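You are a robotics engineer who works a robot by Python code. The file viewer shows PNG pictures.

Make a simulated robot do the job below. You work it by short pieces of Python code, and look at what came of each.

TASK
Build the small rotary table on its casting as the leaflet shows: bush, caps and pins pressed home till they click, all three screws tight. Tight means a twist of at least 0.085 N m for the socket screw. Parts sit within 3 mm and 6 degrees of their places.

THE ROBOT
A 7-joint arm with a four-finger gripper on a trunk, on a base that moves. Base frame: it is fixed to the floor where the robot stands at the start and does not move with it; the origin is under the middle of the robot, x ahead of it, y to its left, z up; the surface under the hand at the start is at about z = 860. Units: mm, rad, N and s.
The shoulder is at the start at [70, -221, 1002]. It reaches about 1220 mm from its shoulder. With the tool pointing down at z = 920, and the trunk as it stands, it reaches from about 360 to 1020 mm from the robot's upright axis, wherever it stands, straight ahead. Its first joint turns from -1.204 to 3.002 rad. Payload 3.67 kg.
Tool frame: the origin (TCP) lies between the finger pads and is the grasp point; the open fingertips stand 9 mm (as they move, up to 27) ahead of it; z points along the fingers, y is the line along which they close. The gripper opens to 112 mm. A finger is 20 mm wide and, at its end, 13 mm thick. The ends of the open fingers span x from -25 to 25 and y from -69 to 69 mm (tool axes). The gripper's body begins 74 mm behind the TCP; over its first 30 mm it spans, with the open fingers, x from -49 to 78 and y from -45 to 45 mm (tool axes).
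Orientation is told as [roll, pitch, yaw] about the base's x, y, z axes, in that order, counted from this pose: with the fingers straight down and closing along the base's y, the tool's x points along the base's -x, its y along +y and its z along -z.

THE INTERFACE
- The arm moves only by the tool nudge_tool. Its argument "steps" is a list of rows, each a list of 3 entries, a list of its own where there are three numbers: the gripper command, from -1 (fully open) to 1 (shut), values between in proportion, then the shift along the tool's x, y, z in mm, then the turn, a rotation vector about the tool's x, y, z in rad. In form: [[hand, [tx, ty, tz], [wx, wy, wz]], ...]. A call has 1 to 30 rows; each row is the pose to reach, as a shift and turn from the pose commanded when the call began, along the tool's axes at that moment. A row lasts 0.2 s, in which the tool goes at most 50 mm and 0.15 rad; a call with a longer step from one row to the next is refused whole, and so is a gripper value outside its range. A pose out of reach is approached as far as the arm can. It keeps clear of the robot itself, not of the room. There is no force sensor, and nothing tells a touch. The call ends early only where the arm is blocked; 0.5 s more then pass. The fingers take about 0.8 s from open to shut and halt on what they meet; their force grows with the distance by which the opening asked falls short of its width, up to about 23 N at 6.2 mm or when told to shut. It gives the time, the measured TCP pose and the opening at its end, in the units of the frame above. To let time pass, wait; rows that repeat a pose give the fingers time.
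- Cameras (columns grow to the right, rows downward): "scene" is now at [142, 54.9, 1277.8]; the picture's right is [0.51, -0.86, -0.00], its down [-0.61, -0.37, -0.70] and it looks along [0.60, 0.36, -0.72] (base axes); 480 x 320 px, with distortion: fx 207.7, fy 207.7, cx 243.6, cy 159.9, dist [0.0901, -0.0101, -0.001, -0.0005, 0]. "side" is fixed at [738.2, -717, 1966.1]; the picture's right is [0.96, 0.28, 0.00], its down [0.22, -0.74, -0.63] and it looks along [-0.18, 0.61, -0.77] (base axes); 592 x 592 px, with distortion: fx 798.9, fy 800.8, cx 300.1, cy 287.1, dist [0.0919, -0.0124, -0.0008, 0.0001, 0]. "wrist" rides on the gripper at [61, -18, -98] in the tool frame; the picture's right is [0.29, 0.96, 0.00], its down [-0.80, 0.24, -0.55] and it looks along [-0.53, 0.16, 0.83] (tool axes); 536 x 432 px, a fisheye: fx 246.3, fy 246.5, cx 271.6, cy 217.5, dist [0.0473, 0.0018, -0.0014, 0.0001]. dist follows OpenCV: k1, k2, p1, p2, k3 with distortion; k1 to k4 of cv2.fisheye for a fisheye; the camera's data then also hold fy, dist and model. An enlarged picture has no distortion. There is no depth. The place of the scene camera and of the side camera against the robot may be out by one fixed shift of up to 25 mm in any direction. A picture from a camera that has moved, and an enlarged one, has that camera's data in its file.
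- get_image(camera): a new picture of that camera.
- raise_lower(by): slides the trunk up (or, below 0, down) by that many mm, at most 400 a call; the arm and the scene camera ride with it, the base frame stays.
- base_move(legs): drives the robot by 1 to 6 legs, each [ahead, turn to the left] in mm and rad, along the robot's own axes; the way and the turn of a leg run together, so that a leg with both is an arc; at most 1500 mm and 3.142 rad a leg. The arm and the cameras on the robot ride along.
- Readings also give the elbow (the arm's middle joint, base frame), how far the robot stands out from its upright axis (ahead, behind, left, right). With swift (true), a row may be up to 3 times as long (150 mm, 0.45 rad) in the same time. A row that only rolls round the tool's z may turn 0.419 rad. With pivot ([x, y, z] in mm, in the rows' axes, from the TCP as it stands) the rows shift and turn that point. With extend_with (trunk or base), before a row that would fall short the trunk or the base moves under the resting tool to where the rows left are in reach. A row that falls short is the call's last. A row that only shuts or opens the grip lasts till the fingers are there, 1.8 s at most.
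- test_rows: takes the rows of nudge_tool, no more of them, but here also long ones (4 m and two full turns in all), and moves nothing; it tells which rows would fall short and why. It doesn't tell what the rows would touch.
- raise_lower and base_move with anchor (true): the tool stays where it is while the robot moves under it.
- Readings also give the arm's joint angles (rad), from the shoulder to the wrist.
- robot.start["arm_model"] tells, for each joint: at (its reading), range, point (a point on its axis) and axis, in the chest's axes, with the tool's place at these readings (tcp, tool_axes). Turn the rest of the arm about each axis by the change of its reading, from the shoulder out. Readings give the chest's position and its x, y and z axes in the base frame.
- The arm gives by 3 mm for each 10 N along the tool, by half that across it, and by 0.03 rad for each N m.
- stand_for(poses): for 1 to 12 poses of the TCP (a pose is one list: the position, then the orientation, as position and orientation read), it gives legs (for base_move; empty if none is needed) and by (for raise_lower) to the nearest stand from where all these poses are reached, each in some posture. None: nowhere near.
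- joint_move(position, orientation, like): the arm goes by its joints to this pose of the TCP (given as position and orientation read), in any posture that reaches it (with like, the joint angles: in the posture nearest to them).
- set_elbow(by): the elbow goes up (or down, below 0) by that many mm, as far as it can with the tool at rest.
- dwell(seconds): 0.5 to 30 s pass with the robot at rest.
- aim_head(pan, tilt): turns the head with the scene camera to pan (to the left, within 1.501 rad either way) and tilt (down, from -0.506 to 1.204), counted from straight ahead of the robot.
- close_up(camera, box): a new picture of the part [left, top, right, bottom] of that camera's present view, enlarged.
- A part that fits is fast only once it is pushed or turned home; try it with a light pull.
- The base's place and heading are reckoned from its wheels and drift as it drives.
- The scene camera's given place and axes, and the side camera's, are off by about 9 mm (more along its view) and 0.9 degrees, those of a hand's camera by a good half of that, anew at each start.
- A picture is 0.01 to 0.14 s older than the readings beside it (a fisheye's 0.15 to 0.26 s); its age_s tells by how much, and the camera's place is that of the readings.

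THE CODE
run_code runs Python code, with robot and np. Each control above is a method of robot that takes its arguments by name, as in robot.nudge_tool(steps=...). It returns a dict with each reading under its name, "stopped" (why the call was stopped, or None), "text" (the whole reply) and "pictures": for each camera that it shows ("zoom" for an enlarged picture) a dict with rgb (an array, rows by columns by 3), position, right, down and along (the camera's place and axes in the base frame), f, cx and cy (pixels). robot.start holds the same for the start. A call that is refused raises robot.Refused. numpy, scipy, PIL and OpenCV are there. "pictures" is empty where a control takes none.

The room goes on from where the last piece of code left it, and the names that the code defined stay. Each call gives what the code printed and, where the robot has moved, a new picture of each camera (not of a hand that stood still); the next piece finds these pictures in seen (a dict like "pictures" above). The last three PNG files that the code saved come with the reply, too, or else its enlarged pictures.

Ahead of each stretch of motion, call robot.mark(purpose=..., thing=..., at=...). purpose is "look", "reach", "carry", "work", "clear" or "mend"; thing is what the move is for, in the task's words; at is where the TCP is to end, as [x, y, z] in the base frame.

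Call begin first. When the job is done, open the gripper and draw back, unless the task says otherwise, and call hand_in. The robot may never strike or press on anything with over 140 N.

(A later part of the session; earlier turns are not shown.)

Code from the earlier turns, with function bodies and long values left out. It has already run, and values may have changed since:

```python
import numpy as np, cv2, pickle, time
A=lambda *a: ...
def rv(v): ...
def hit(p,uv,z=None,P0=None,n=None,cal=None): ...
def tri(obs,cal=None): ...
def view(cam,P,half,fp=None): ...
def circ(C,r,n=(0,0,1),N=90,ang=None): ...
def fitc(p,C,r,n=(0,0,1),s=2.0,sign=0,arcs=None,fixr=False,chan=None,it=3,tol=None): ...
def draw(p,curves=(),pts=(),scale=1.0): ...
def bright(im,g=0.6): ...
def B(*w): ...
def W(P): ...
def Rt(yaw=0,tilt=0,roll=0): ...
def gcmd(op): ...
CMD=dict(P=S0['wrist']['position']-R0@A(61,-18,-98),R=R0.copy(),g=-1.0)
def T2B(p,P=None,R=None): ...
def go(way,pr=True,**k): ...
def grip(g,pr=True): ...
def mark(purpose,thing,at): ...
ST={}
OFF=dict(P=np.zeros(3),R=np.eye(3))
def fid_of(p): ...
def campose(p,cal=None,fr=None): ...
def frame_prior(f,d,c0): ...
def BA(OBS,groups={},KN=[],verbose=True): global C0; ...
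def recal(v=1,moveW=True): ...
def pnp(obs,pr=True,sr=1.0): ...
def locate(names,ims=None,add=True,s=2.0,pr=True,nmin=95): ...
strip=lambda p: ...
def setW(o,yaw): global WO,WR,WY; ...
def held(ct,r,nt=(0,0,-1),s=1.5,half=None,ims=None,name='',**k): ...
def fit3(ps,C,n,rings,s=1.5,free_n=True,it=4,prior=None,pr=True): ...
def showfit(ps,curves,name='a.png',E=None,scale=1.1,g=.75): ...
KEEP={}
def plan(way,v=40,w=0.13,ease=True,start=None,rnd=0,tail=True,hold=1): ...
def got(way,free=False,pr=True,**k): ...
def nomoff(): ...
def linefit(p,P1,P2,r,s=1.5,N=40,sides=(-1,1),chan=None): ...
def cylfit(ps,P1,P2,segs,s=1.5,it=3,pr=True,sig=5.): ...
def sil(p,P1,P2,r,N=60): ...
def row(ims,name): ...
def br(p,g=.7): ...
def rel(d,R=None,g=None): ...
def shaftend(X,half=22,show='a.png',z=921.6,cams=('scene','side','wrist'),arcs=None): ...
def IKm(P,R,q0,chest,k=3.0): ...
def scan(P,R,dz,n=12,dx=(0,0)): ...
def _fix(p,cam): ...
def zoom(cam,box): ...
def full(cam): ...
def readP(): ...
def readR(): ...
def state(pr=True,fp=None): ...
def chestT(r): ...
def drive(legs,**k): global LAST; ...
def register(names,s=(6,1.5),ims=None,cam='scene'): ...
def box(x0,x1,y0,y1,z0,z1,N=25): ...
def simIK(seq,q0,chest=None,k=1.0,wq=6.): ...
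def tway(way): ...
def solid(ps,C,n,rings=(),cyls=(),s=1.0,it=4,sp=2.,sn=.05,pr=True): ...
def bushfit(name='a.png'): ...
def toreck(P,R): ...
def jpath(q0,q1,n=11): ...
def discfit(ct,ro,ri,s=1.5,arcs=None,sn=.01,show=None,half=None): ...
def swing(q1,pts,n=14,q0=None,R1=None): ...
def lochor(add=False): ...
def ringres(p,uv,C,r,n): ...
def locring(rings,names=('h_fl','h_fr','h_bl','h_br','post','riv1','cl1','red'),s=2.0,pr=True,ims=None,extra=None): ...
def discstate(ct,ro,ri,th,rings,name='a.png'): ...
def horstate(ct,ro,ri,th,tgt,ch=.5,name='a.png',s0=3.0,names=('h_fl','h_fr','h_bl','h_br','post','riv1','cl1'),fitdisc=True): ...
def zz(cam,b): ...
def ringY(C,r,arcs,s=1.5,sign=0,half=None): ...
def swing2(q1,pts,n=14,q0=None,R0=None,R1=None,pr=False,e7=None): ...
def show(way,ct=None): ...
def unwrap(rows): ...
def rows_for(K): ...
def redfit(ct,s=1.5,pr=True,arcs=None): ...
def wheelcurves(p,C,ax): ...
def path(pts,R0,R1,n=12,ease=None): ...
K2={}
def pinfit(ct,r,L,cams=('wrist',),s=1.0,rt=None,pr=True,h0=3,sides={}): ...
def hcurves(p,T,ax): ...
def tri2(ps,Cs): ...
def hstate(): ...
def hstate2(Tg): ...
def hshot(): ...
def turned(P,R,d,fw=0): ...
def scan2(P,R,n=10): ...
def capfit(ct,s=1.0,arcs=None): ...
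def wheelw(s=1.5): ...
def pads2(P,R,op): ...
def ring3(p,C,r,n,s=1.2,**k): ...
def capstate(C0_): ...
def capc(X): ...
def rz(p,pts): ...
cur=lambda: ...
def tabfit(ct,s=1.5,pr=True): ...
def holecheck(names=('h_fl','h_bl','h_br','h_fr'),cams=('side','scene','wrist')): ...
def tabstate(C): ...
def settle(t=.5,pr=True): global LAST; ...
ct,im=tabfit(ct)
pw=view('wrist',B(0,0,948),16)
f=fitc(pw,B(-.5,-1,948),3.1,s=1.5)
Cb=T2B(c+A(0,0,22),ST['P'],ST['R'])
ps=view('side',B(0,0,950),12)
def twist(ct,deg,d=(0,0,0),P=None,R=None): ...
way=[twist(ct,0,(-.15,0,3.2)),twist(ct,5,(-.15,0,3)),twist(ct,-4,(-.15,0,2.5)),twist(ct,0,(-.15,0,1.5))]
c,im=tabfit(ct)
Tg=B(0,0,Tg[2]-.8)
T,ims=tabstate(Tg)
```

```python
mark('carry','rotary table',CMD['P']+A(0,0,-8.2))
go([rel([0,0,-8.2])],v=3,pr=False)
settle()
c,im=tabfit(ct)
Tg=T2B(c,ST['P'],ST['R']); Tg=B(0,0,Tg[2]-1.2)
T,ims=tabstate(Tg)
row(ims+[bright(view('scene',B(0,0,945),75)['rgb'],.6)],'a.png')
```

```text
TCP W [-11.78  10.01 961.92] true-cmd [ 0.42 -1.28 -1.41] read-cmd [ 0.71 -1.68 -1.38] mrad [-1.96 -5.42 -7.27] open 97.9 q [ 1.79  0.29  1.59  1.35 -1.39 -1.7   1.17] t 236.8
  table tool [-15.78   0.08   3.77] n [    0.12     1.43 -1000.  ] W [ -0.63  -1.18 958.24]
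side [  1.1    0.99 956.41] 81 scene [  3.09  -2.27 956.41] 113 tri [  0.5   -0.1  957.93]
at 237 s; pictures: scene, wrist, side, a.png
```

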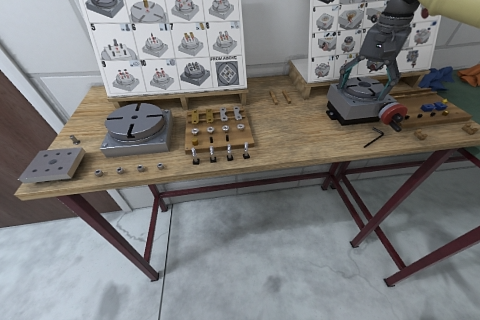

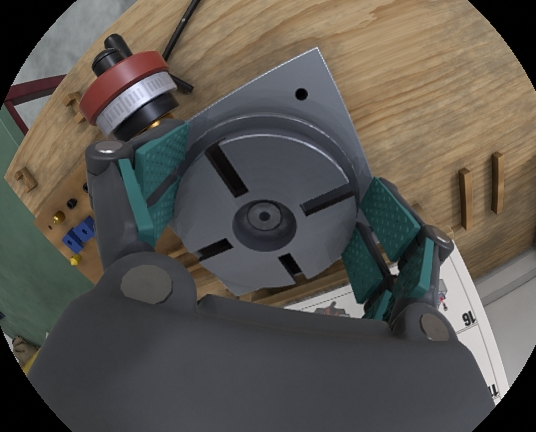

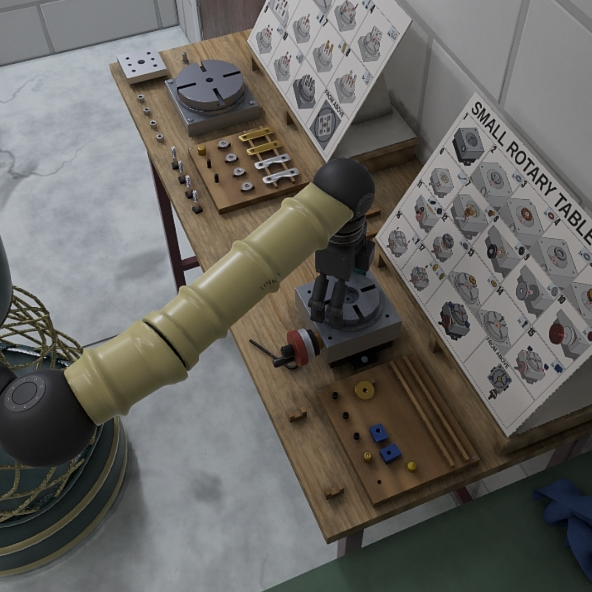

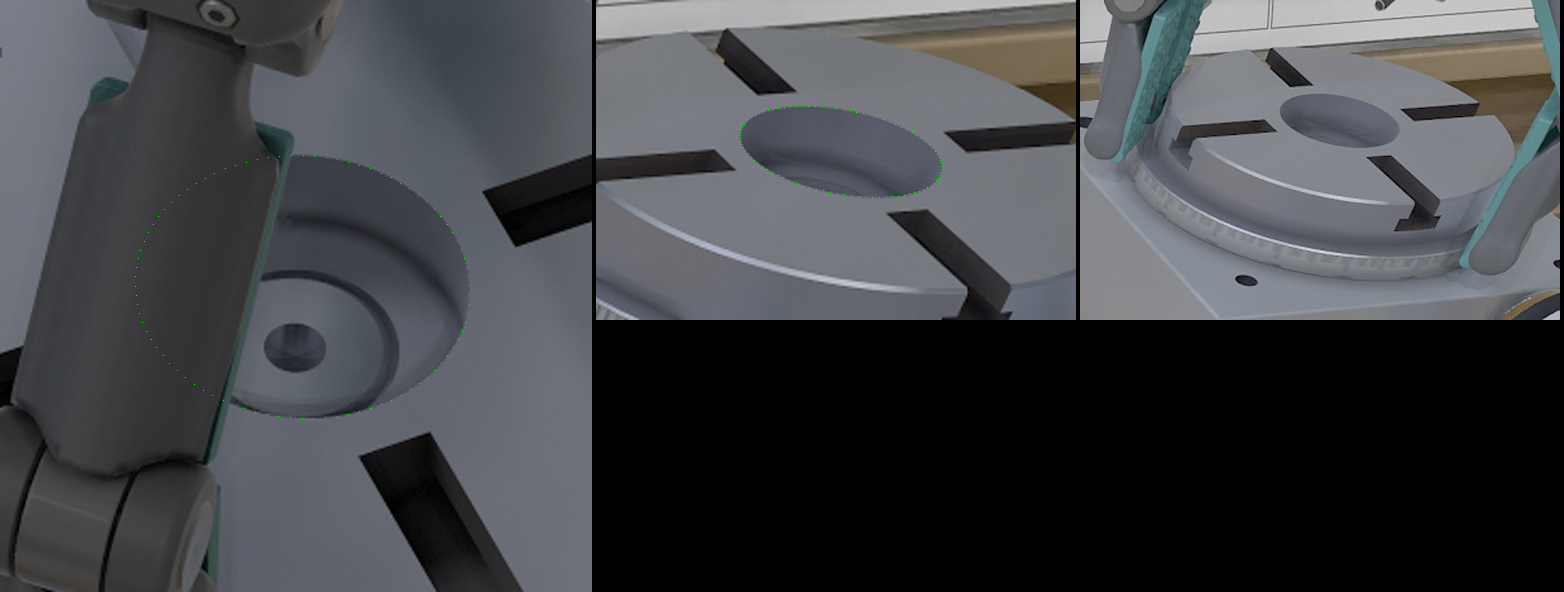

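```python
G=B(-29,-129,884)
ps=view('side',G,26)
row([bright(p['rgb'],.7) for p in (ps,K2['gold'],KEEP['gold'])],'a.png')
print(W(campose(K2['gold'])[1]),W(campose(KEEP['gold'])[1]),W(campose(ps)[1]))
ims=[zz('side',A(672,390,735,470)/1.5),zz('side',A(715,455,775,530)/1.5)]
row([bright(i['rgb'],.8) for i in ims],'b.png')
```

```text
[-118.2  -287.97 1054.84] [  30.77 -132.61 1020.65] [-371.01 -697.07 1954.73]
at 237 s; pictures: a.png, b.png
```

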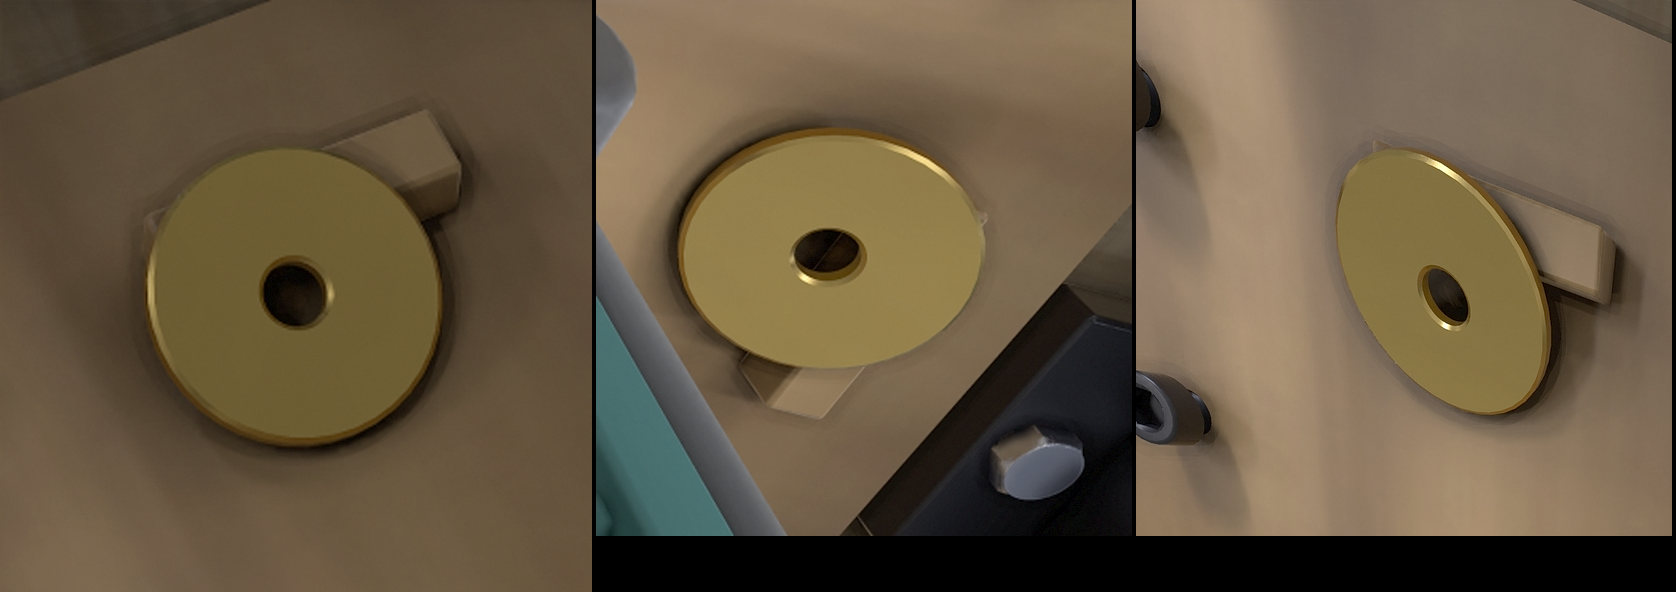

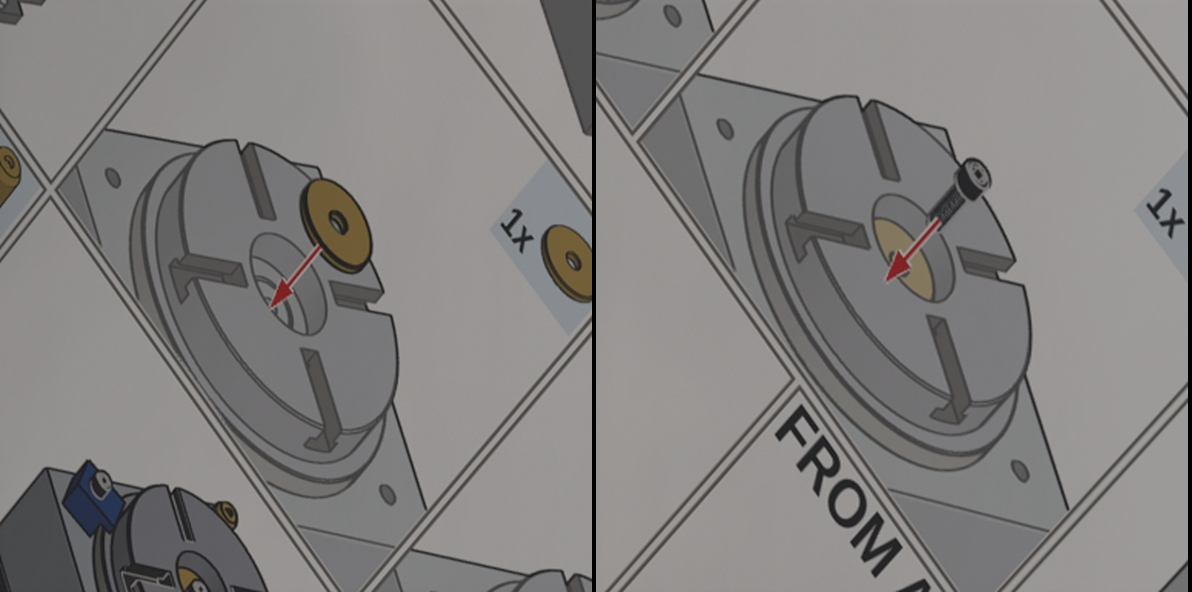

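```python
pics=[ps,K2['gold'],KEEP['gold']]
G0=tri([(ps,A(297,293)),(K2['gold'],A(828-596,257)),(KEEP['gold'],A(1443-1136,297))]); G0=G0[0] if isinstance(G0,tuple) else G0; print(W(G0))
n0=WR@A(0,-np.sin(.36),np.cos(.36))
for ro in (14.5,15,15.5):
    C,n,E=solid(pics,G0,n0,rings=[(i,ro-.6,0,None) for i in range(3)]+[(i,3.9,0,None) for i in range(3)],s=.9,it=5,sn=.2,sp=3)
C,n,E=solid(pics,G0,n0,rings=[(i,3.9,0,None) for i in range(3)]+[(i,14.9,0,None) for i in range(3)],s=.7,it=5,sn=.2,sp=3)
row([draw(br(p,.7),[circ(C,14.9,n),circ(C,3.9,n),circ(C-.6*n,15.5,n),circ(C-2.4*n,15.5,n),circ(C-.6*n,3.3,n)]) for p in pics],'a.png')
print(np.degrees(np.arccos(n[2])),n@WR)
```

```text
[ -28.95 -129.01  883.43]
  solid W [ -28.8  -128.89  882.98] n [ -81.66 -311.7   946.66] inl 0.41
  solid W [ -28.84 -128.54  883.62] n [   3.32 -339.3   940.67] inl 0.43
  solid W [ -29.21 -128.63  883.65] n [  26.3  -424.1   905.23] inl 0.36
  solid W [ -28.98 -128.61  883.45] n [   3.74 -363.75  931.49] inl 0.40
21.331563022214812 [ 0.   -0.36  0.93]
at 237 s; pictures: a.png
```

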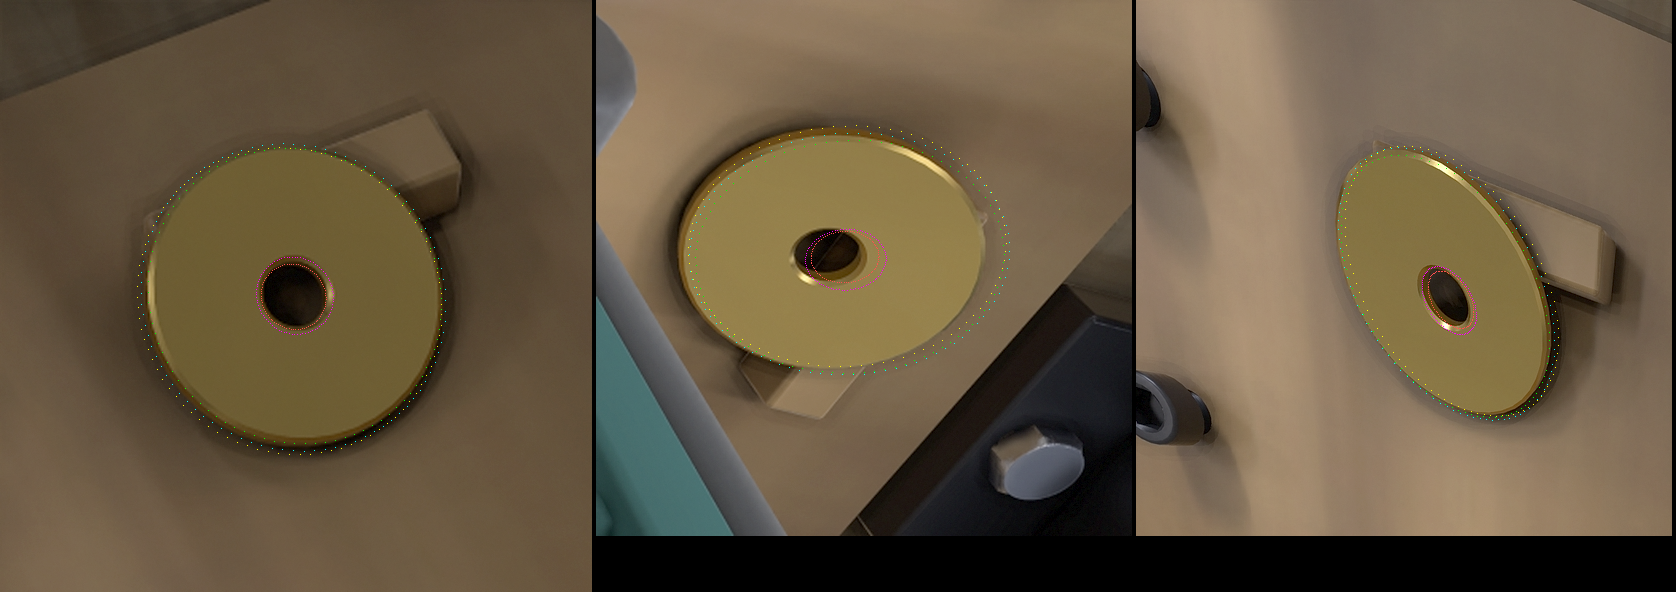

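```python
pics=[ps,KEEP['gold']]
C=B(-29,-128.8,883.4); n=WR@A(0,-np.sin(.35),np.cos(.35))
for s in (.6,.35):
    C,n,E=solid(pics,C,n,rings=[(i,3.7,0,None) for i in range(2)]+[(i,14.45,0,None) for i in range(2)],s=s,it=5,sn=.2,sp=3)
ims=[draw(br(p,.7),[circ(C,14.45,n),circ(C,3.7,n),circ(C-.55*n,15,n),circ(C-2.45*n,15,n),circ(C-.5*n,3.2,n)]) for p in pics]
C3,n3,E=solid([K2['gold']],C+WR@A(-.5,-1.6,0),n,rings=[(0,3.7,0,None),(0,14.45,0,None)],s=.7,it=5,sn=.2,sp=3)
ims.append(draw(br(K2['gold'],.7),[circ(C3,14.45,n3),circ(C3,3.7,n3),circ(C3-.55*n3,15,n3),circ(C3-2.45*n3,15,n3)]))
row(ims,'a.png')
print(np.degrees(np.arccos(n[2])),n@WR,np.degrees(np.arccos(n3[2]))); GC,GN=C,n
print([W(hit(ps,A(u),z)).round(1) for u,z in (((430,110),881),((459,163),881),((457,205),876),((146,215),881))])
```

```text
solid W [ -28.99 -128.82  884.36] n [  -6.02 -385.7   922.6 ] inl 0.63
  solid W [ -29.01 -128.83  884.39] n [  -9.98 -383.16  923.63] inl 0.60
  solid W [ -28.29 -129.95  882.69] n [  -3.14 -380.35  924.84] inl 0.94
22.537694096631594 [-0.01 -0.38  0.92] 22.356454265200405
[array([  -6.3, -113.5,  881.6]), array([  -6.5, -120.3,  881.6]), array([  -7.2, -122. ,  876.6]), array([ -37.9, -113.3,  881.6])]
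at 237 s; pictures: a.png
```

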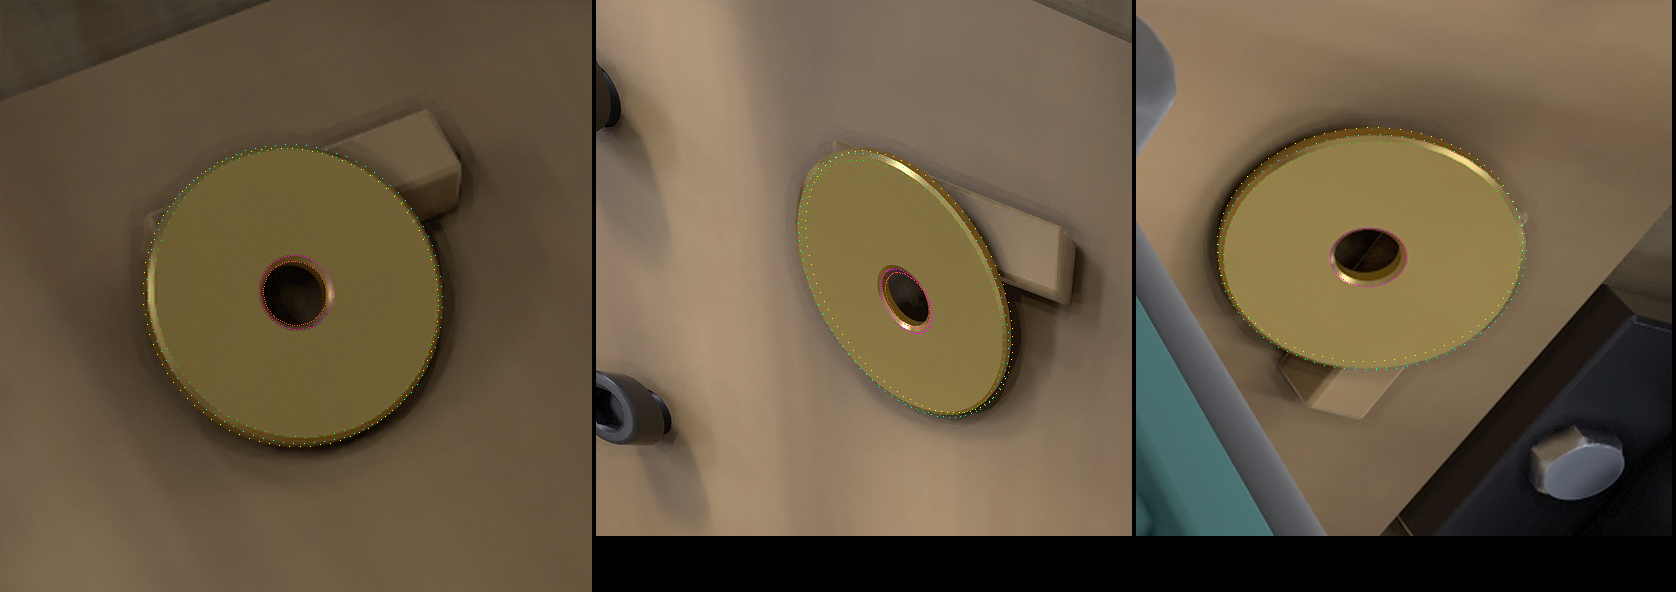

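```python
GC=B(-29,-128.8,884.2); Rw=Rt(-90,-22.4); print(Rw[:,2]@WR,Rw[:,0]@WR)
Pg=GC-Rw@A(-15,0,24.2); Pd=Pg-Rw[:,2]*24
up=CMD['P']+A(0,0,24)
way=[(up,CMD['R'],gcmd(110))]+path([up,B(-16,-25,1003),B(-27,-110,995),B(-29,-140,960),Pd],CMD['R'],Rw,n=10,ease=lambda s:min(1,s*1.25))
way[2]=way[2]+(gcmd(110),); way[7]=way[7]+(gcmd(40),)
show(way); t=tway(way); print(t)
if t.startswith('every'):
    mark('clear','rotary table',up)
    grip(gcmd(110),pr=False)
    go([(up,CMD['R'])],v=22,tail=False,hold=0,pr=False)
    mark('reach','gold washer',Pd)
    OFF.update(P=WR@A(0.6,-.3,-2.4),R=np.eye(3))
    got(way[1:],v=34,w=.12,rnd=12,pr=False); settle()
    def washfit(C,n,s=1.5,cams=('wrist',),sn=.03):
        ps=[view(c,C,24) for c in cams]
        for ss in (s,.5): C,n,E=solid(ps,C,n,rings=[(i,3.7,0,None) for i in range(len(ps))]+[(i,14.45,0,None) for i in range(len(ps))],s=ss,it=4,sn=sn,sp=3,pr=False)
        c=(C-ST['P'])@ST['R']; print('  washer tool',c,'n',n@ST['R']*1000,'W',W(C),n@WR*1000)
        return c,n,[draw(br(p,.7),[circ(C,14.45,n),circ(C,3.7,n),circ(C-2.45*n,15,n)]) for p in ps]
    pw=view('wrist',GC,24); f=fitc(pw,GC,14.45,GN,3.,fixr=True)
    c,n,ims=washfit(f['C'],GN)
    row(ims+[bright(view('side',B(0,0,950),80)['rgb'],.7)],'a.png')
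```

```text
[-0.    0.38 -0.92] [-0.    0.92  0.38]
[-12.  11. 987.] [ 0.  0. -1.] tip [-12.  11. 961.] box [  22.  -23. 1077.] cam [ -85.   59. 1075.] 
[-14.  -7. 995.] [-0.02  0.05 -1.  ] tip [-15.  -6. 969.] box [  19.  -49. 1083.] cam [ -80.   43. 1087.] 
[ -16.  -25. 1003.] [-0.03  0.1  -0.99] tip [-17. -22. 977.] box [  14.  -74. 1088.] cam [ -76.   27. 1098.] 
[ -19.  -45. 1001.] [-0.04  0.14 -0.99] tip [-19. -41. 975.] box [   8. -100. 1083.] cam [ -71.    8. 1100.] 
[-21. -64. 999.] [-0.04  0.19 -0.98] tip [-22. -59. 974.] box [   1. -126. 1078.] cam [ -67.  -11. 1101.] 
[-24. -84. 997.] [-0.04  0.24 -0.97] tip [-25. -77. 972.] box [  -6. -151. 1073.] cam [ -62.  -32. 1103.] 
[ -26. -103.  996.] [-0.03  0.29 -0.96] tip [-27. -96. 971.] box [ -14. -175. 1067.] cam [ -58.  -53. 1104.] 
[ -28. -118.  985.] [-0.02  0.34 -0.94] tip [ -28. -110.  961.] box [ -21. -195. 1053.] cam [ -52.  -70. 1096.] 
[ -28. -131.  970.] [-0.    0.38 -0.92] tip [ -28. -121.  946.] box [ -28. -211. 1035.] cam [ -46.  -86. 1084.] 
[ -29. -138.  954.] [-0.    0.38 -0.92] tip [ -29. -128.  930.] box [ -29. -218. 1018.] cam [ -47.  -93. 1067.] 
[ -29. -133.  934.] [-0.    0.38 -0.92] tip [ -29. -123.  910.] box [ -29. -213.  999.] cam [ -47.  -88. 1048.] 
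every row is in reach
TCP W [ -30.44 -133.63  935.48] true-cmd [-0.84 -0.63 -1.4 ] read-cmd [ 0.66  0.73 -2.52] mrad [-1.86  3.84 -0.2 ] open 39.7 q [ 1.74  0.39  1.55  1.05 -1.07 -1.69  1.58] t 243.6
  washer tool [-12.94  -0.72  43.1 ] n [ -16.02   -7.89 -999.84] W [ -31.34 -129.25  890.69] [  -4.45 -394.11  919.05]
at 244 s; pictures: scene, wrist, side, a.png
```

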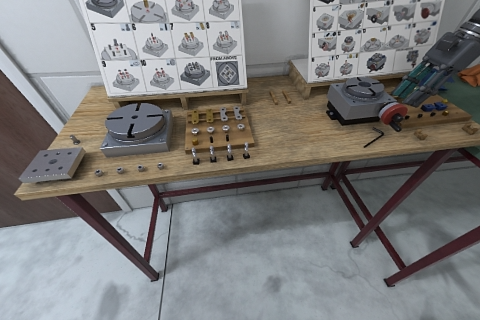

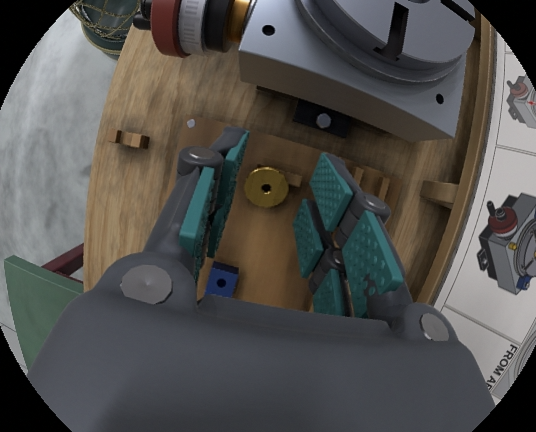

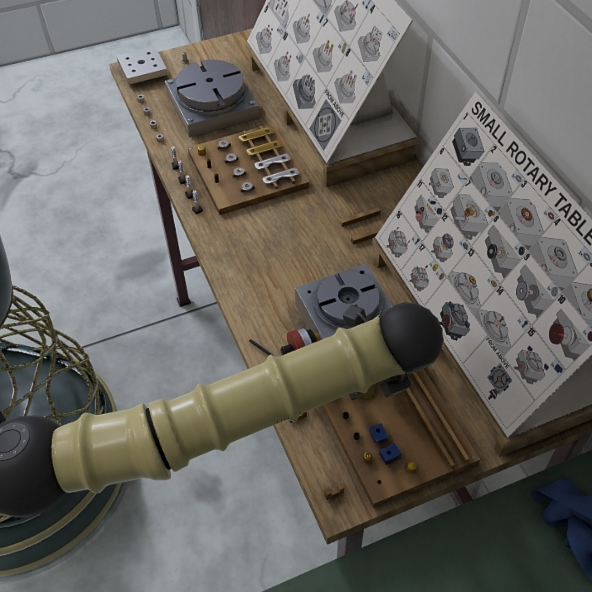

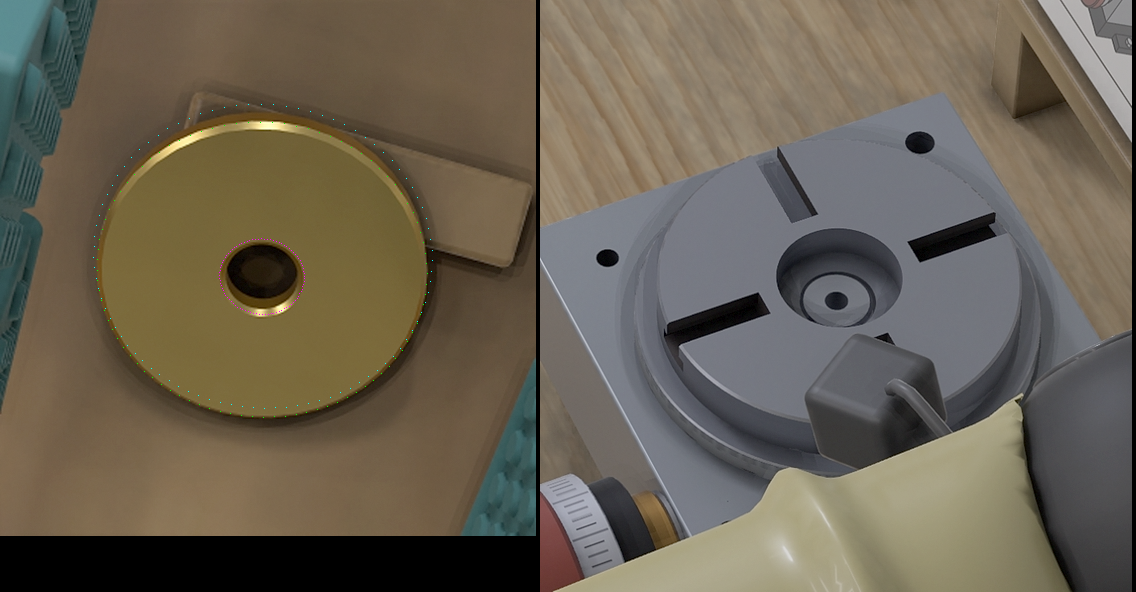

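```python
def washfit(C,n,s=1.0,cams=('wrist',),sn=.03):
    ps=[view(c,C,22) for c in cams]
    for ss in (s,.35): C,n,E=solid(ps,C,n,rings=[(i,3.2,-.55,None) for i in range(len(ps))]+[(i,15,-.6,None) for i in range(len(ps))],s=ss,it=4,sn=sn,sp=3,pr=False)
    c=(C-ST['P'])@ST['R']; print('  washer tool',c,'n',n@ST['R']*1000,'W',W(C),n@WR*1000)
    return c,n,[draw(br(p,.7),[circ(C-.6*n,15,n),circ(C-.55*n,3.2,n),circ(C,14.4,n),circ(C-1.9*n,15,n)]) for p in ps]
t=campose(pw)[1]; C=T2B(c,ST['P'],ST['R']); C=t+(C-t)*15/14.45+.6*n
c,n,ims=washfit(C,n,s=.5)
locate(['h_fr','h_br','riv1','cl1'],add=False); state()
c,n,ims=washfit(T2B(c,ST['P'],ST['R']),n,s=.5)
row(ims,'a.png')
```

```text
washer tool [-15.42  -0.1   47.55] n [ -13.86   -8.22 -999.87] W [ -30.73 -129.86  885.63] [  -4.77 -392.12  919.9 ]
   located by ['h_fr', 'h_br', 'riv1', 'cl1']
TCP W [ -28.86 -132.63  934.36] true-cmd [ 0.74  0.37 -2.52] read-cmd [ 0.66  0.73 -2.52] mrad [-0.78  2.26  0.52] open 39.7 q [ 1.74  0.39  1.55  1.05 -1.07 -1.69  1.58] t 243.6
   pnp px [0.4, 0.2, 0.3, 0.4]
TCP W [ -28.86 -132.63  934.36] true-cmd [ 0.74  0.37 -2.52] read-cmd [ 0.66  0.73 -2.52] mrad [-0.78  2.26  0.52] open 39.7 q [ 1.74  0.39  1.55  1.05 -1.07 -1.69  1.58] t 243.6
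  washer tool [-15.58  -0.12  47.95] n [ -14.35   -6.47 -999.88] W [ -29.1  -128.8   884.09] [  -4.18 -393.58  919.28]
at 244 s; pictures: a.png
```

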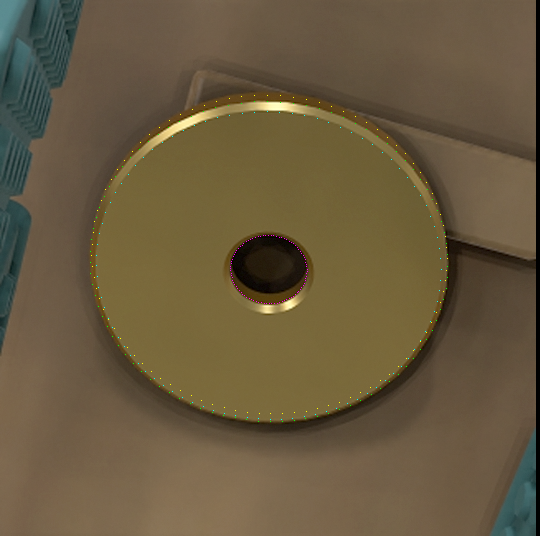

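```python
mark('reach','gold washer',CMD['P']+CMD['R']@A(-.4,0,23.4))
go([(CMD['P']+CMD['R']@A(-.4,0,18),None,gcmd(37))],v=14,tail=False,hold=0,pr=False)
go([(CMD['P']+CMD['R']@A(0,0,5.3),None)],v=4,pr=False); settle()
c,n,ims=washfit(T2B(A(-15.2,0,24.5),ST['P'],ST['R']),n,s=1.0)
row(ims+[bright(view('scene',GC,40)['rgb'],.7)],'a.png')
```

```text
TCP W [ -29.02 -124.05  913.4 ] true-cmd [ 0.58  0.44 -1.78] read-cmd [ 1.24 -0.98 -2.73] mrad [-0.2   0.47 -0.63] open 36.4 q [ 1.72  0.4   1.53  1.08 -1.06 -1.65  1.59] t 245.8
  washer tool [-14.73  -0.69  24.6 ] n [ -11.82   -5.03 -999.92] W [ -29.73 -128.3   885.05] [  -4.85 -391.78  920.05]
at 246 s; pictures: scene, wrist, side, a.png
```

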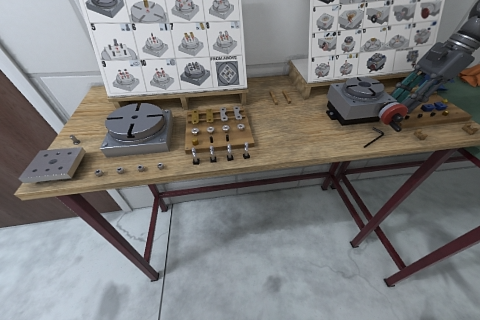

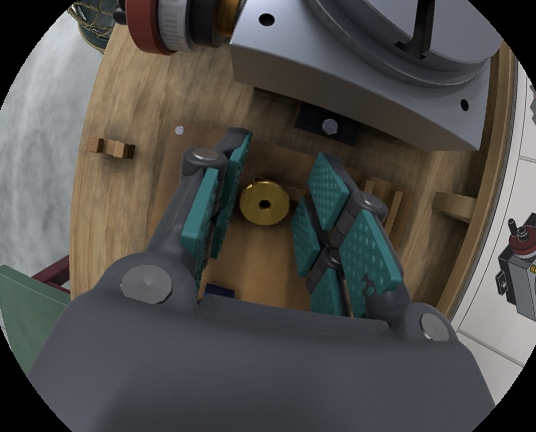

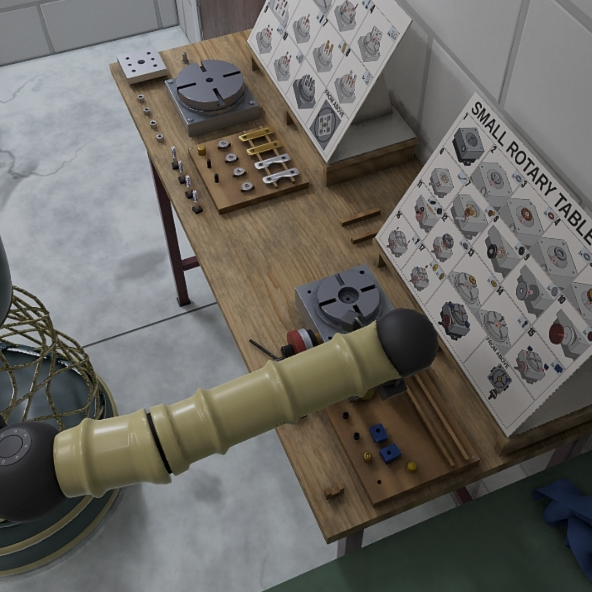

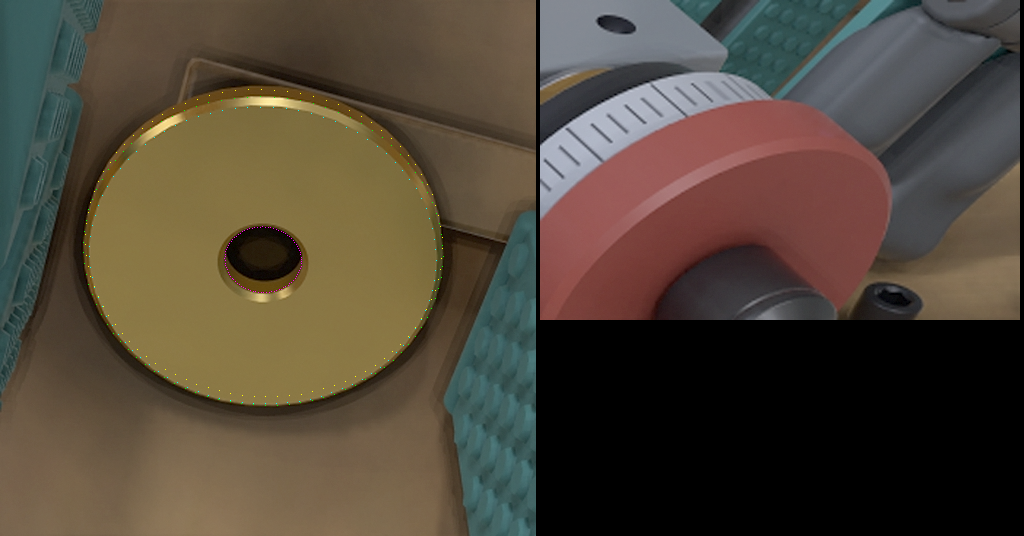

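```python
go([(CMD['P']+CMD['R']@A(0,-.4,.7),None)],v=2,pr=False,tail=False)
grip(gcmd(24))
mark('carry','gold washer',CMD['P']+A(0,0,18))
go([(CMD['P']-CMD['R'][:,2]*6,None),(CMD['P']-CMD['R'][:,2]*8+A(0,0,12),None)],v=10,pr=False); settle()
cw,n,ims=washfit(T2B(c,ST['P'],ST['R']),n,s=1.0)
row(ims,'a.png')
```

```text
TCP W [ -31.47 -125.42  912.63] true-cmd [-1.47 -1.19 -1.9 ] read-cmd [ 0.3  -0.66 -0.78] mrad [-2.06 -4.73 -2.02] open 29.0 q [ 1.72  0.4   1.53  1.08 -1.07 -1.65  1.59] t 247.2
TCP W [ -30.03 -126.77  930.89] true-cmd [-0.03  0.5  -3.04] read-cmd [ 1.73 -0.74 -2.17] mrad [ 0.57  0.22 -1.68] open 29.0 q [ 1.73  0.39  1.55  1.06 -1.07 -1.68  1.59] t 248.9
  washer tool [-14.53  -0.28  25.39] n [ -25.96  -65.42 -997.52] W [ -30.33 -130.51  901.88] [ -65.89 -404.53  912.15]
at 249 s; pictures: scene, wrist, side, a.png
```

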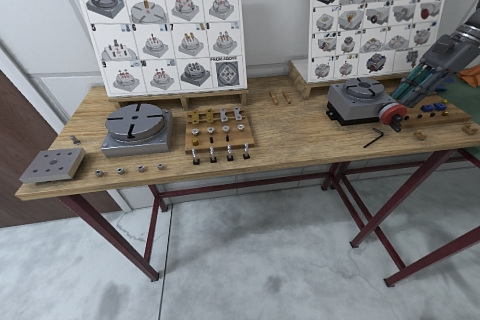

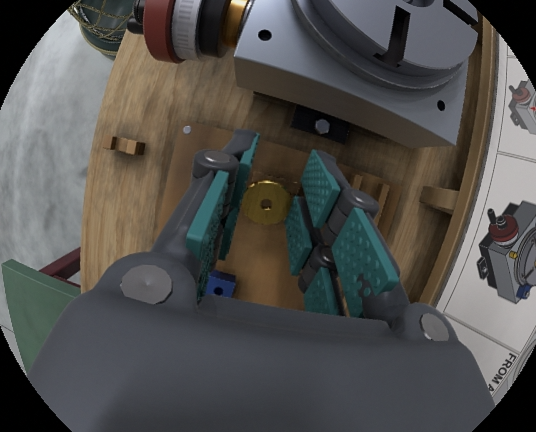

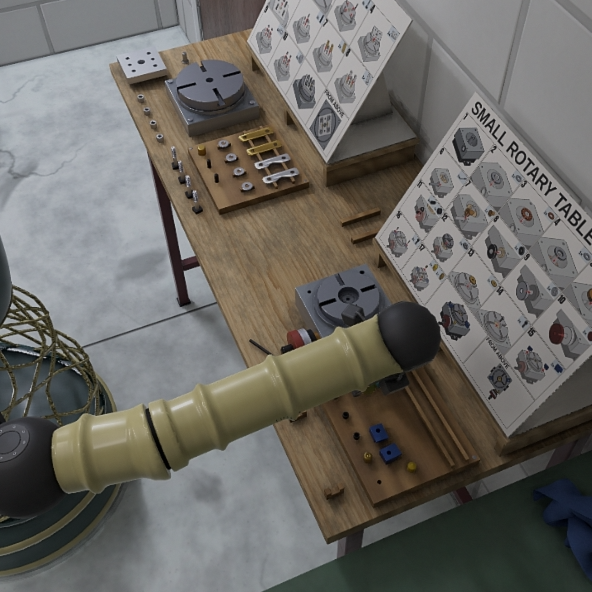

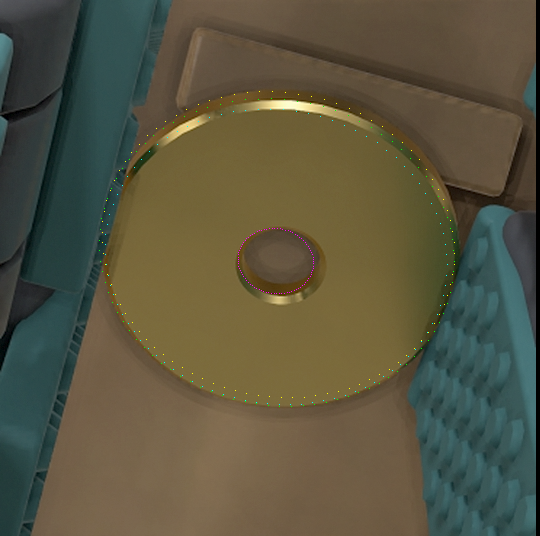

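```python
cw=A(-14.4,.1,24.5)
Rp=Rt(-30); Pp=B(0,0,958+2.6+6)-Rp@cw; print(W(Pp))
way=path([CMD['P'],B(-30,-128,975),B(-22,-85,1010),B(-15,-15,1008),Pp+A(0,0,6)],CMD['R'],Rp,n=10,ease=lambda s:min(1,s*1.2))+[(Pp,Rp)]
show(way,cw)
OFF.update(P=WR@A(0.9,.3,-2.6),R=np.eye(3))
mark('carry','gold washer',Pp)
got(way,v=28,w=.11,rnd=12,pr=False); settle()
def onwasher():
    locate(['h_fl','h_fr','h_bl','h_br'],add=False,pr=False)
    C=T2B(cw,ST['P'],ST['R']); n=-ST['R'][:,2]; p=view('wrist',C,30)
    f=fitc(p,C-.55*n,3.2,n,.7); g=fitc(p,C-.6*n,15,n,.7,fixr=True); print('hole',(f['C']-ST['P'])@ST['R'],f['r'],f['n'],W(f['C']),'rim',(g['C']-ST['P'])@ST['R'],g['n'],W(g['C']))
    ims=[draw(br(p,.7),[circ(f['C'],f['r'],n),circ(g['C'],15,n),circ(B(0,0,958),16.96)])]
    for cam in ('side','scene'):
        q=view(cam,C,30); ims.append(draw(br(q,.7),[circ(g['C'],15,n),circ(f['C'],3.2,n),circ(B(0,0,958),16.96)]))
    row(ims,'a.png')
onwasher()
```

```text
[-12.52   7.11 991.1 ]
[ -30. -128.  953.] [-0.02  0.34 -0.94] tip [ -31. -119.  929.] box [ -22. -204. 1021.] cam [ -56.  -81. 1064.] [ -29. -133.  925.]
[ -30. -128.  972.] [-0.04  0.3  -0.95] tip [ -31. -120.  948.] box [ -14. -200. 1044.] cam [ -65.  -80. 1081.] [ -27. -134.  945.]
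[ -28. -115.  985.] [-0.05  0.25 -0.97] tip [ -29. -109.  960.] box [  -5. -182. 1060.] cam [ -71.  -68. 1091.] [ -23. -122.  958.]
[ -25. -100.  997.] [-0.05  0.2  -0.98] tip [-26. -95. 972.] box [   3. -160. 1076.] cam [ -77.  -54. 1100.] [ -19. -108.  971.]
[ -22.  -86. 1009.] [-0.05  0.15 -0.99] tip [-23. -82. 984.] box [  11. -139. 1091.] cam [ -82.  -42. 1108.] [-15. -93. 983.]
[ -20.  -67. 1009.] [-0.04  0.11 -0.99] tip [-21. -64. 984.] box [  17. -112. 1094.] cam [ -88.  -27. 1105.] [-11. -75. 984.]
[ -18.  -48. 1009.] [-0.03  0.06 -1.  ] tip [-19. -46. 983.] box [  22.  -84. 1096.] cam [ -93.  -13. 1101.] [ -8. -55. 984.]
[ -16.  -29. 1008.] [-0.01  0.01 -1.  ] tip [-17. -28. 982.] box [  26.  -56. 1098.] cam [ -97.    0. 1097.] [ -4. -36. 984.]
[ -14.  -10. 1006.] [ 0.  0. -1.] tip [-14. -10. 980.] box [  28.  -35. 1096.] cam [ -97.   17. 1094.] [ -2. -17. 981.]
[-13.   7. 997.] [ 0.  0. -1.] tip [-13.   7. 971.] box [  30.  -17. 1087.] cam [ -95.   34. 1085.] [  0.   0. 973.]
[-13.   7. 991.] [ 0.  0. -1.] tip [-13.   7. 965.] box [  30.  -17. 1081.] cam [ -95.   34. 1079.] [  0.   0. 967.]
TCP W [-11.46   6.34 992.08] true-cmd [ 1.96 -0.47 -1.62] read-cmd [ 2.59 -1.27 -2.44] mrad [ 2.56 -2.57 -2.95] open 29.0 q [ 1.89  0.28  1.49  1.32 -1.27 -1.66  0.87] t 252.6
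hole [-13.91   0.12  25.05] 3.3675560519673318 90 [  1.06  -0.29 966.39] rim [-13.76   0.09  25.1 ] 53 [  0.92  -0.24 966.34]
at 253 s; pictures: scene, wrist, side, a.png
```

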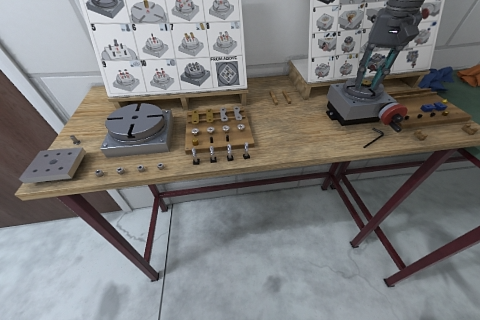

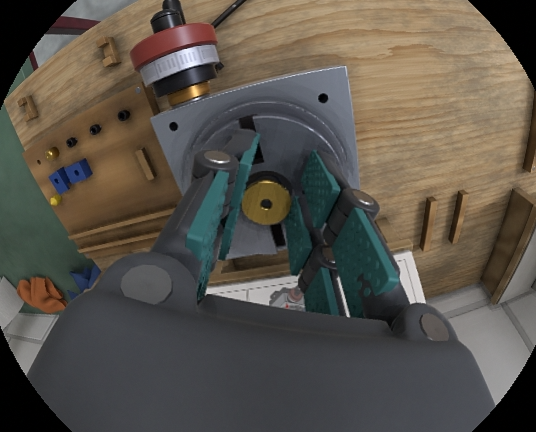

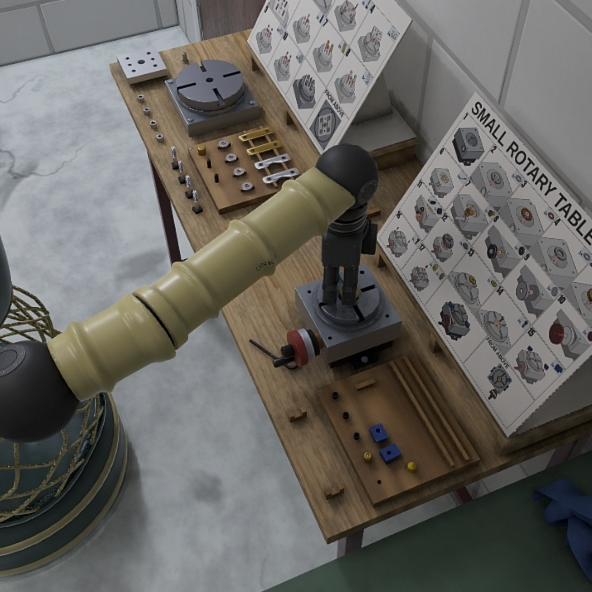

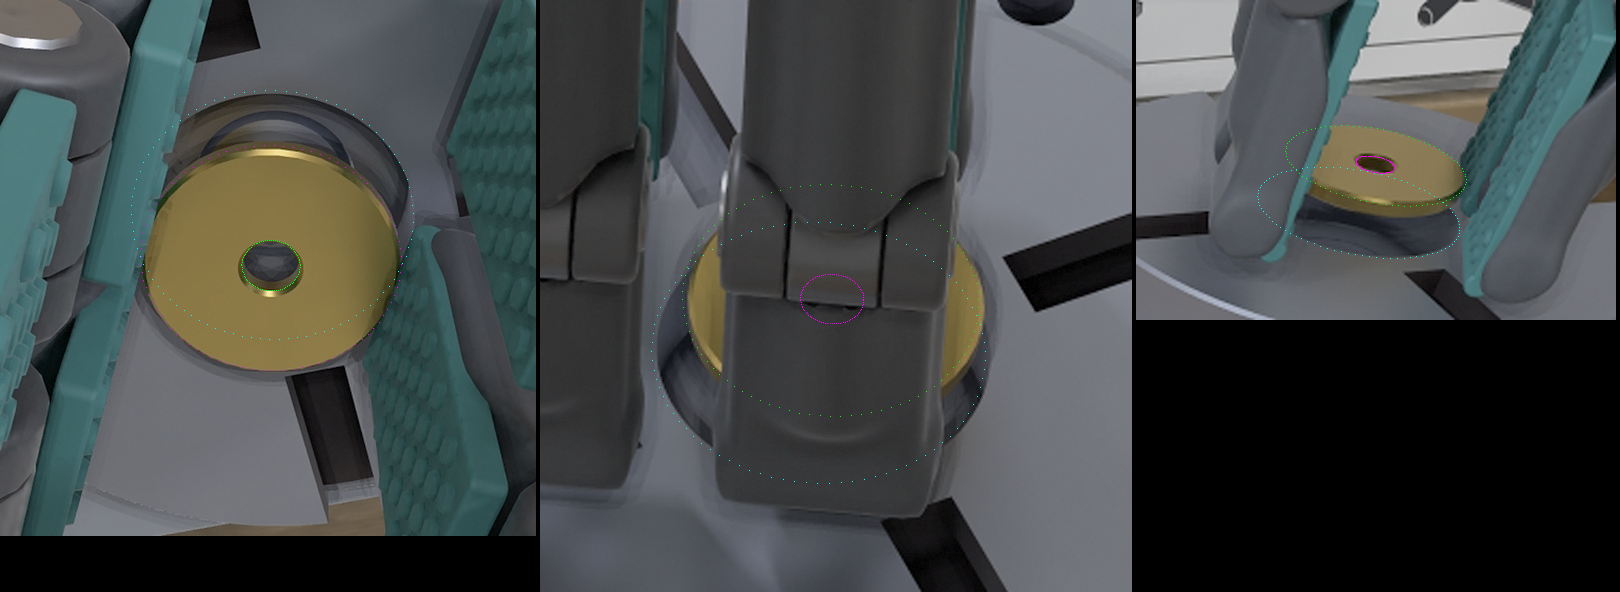

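```python
cw=A(-13.9,.1,24.5)
go([rel([-.8,.2,-3]),rel([-.8,.2,-6.2])],v=3,pr=False); settle()
onwasher(); state()
```

```text
TCP W [-12.68   6.62 985.81] true-cmd [ 1.54 -0.4  -1.69] read-cmd [ 1.7  -0.84 -1.04] mrad [ 1.64 -2.82 -3.17] open 29.0 q [ 1.88  0.29  1.49  1.33 -1.28 -1.65  0.87] t 254.0
hole [-13.93   0.08  25.05] 3.355041147982227 84 [ -0.72   0.22 960.95] rim [-13.78   0.16  25.1 ] 55 [ -0.81   0.36 960.9 ]
TCP W [-12.84   7.11 985.99] true-cmd [ 1.38  0.09 -1.51] read-cmd [ 1.7  -0.84 -1.04] mrad [ 1.14 -1.44 -2.02] open 29.0 q [ 1.88  0.29  1.49  1.33 -1.28 -1.65  0.87] t 254.0
at 254 s; pictures: scene, wrist, side, a.png
```

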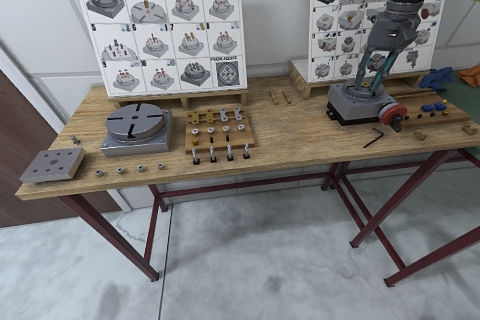

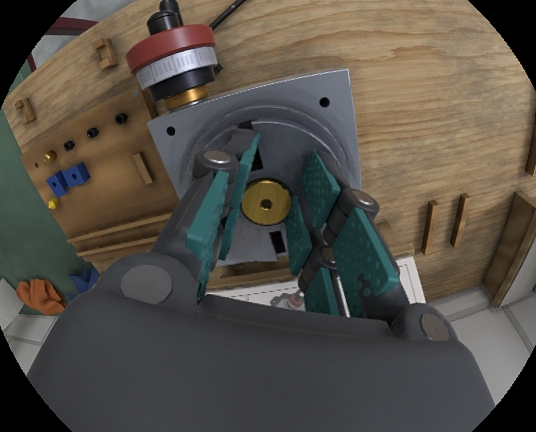

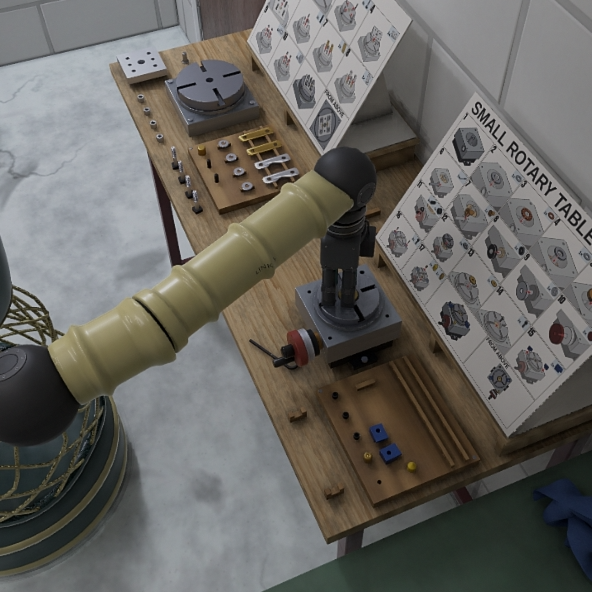

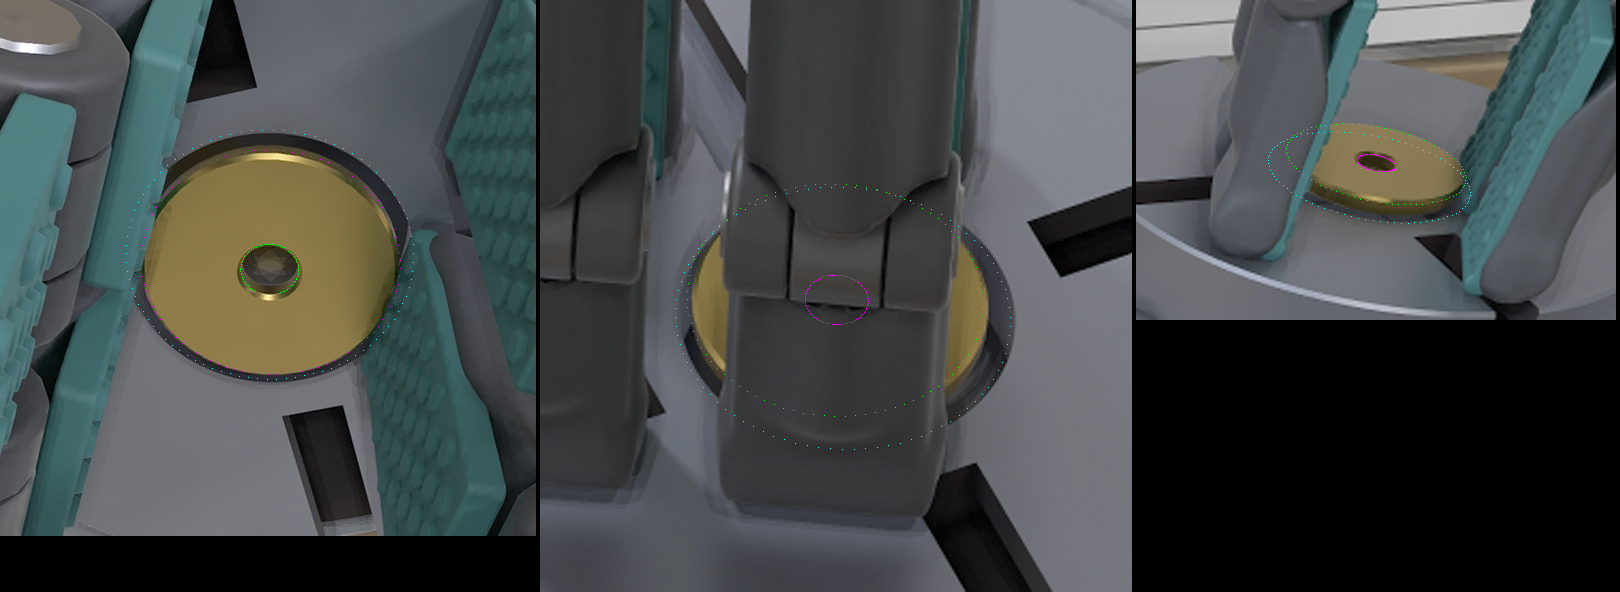

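```python
mark('clear','gold washer',CMD['P'])
grip(gcmd(38),pr=False); settle()
locate(['h_fl','h_fr'],add=False,pr=False)
Cw=B(0,0,950.5); p=view('wrist',Cw,24)
f=fitc(p,Cw,3.8,s=2.); print(W(f['C']),f['r'],f['n'])
q=view('scene',Cw,30)
row([draw(br(p,.6),[circ(f['C'],f['r']),circ(B(0,0,948),3.1),circ(B(0,0,958),16.96)]),draw(br(q,.6),[circ(Cw,15)])],'a.png')
```

```text
TCP W [-12.8    6.38 985.6 ] true-cmd [ 1.42 -0.63 -1.9 ] read-cmd [ 1.51 -1.07 -1.24] mrad [ 0.15 -2.23 -3.36] open 37.8 q [ 1.89  0.29  1.49  1.33 -1.28 -1.65  0.87] t 255.1
[ -0.09   0.35 950.5 ] 3.8074659553661268 119
at 255 s; pictures: scene, wrist, side, a.png
```

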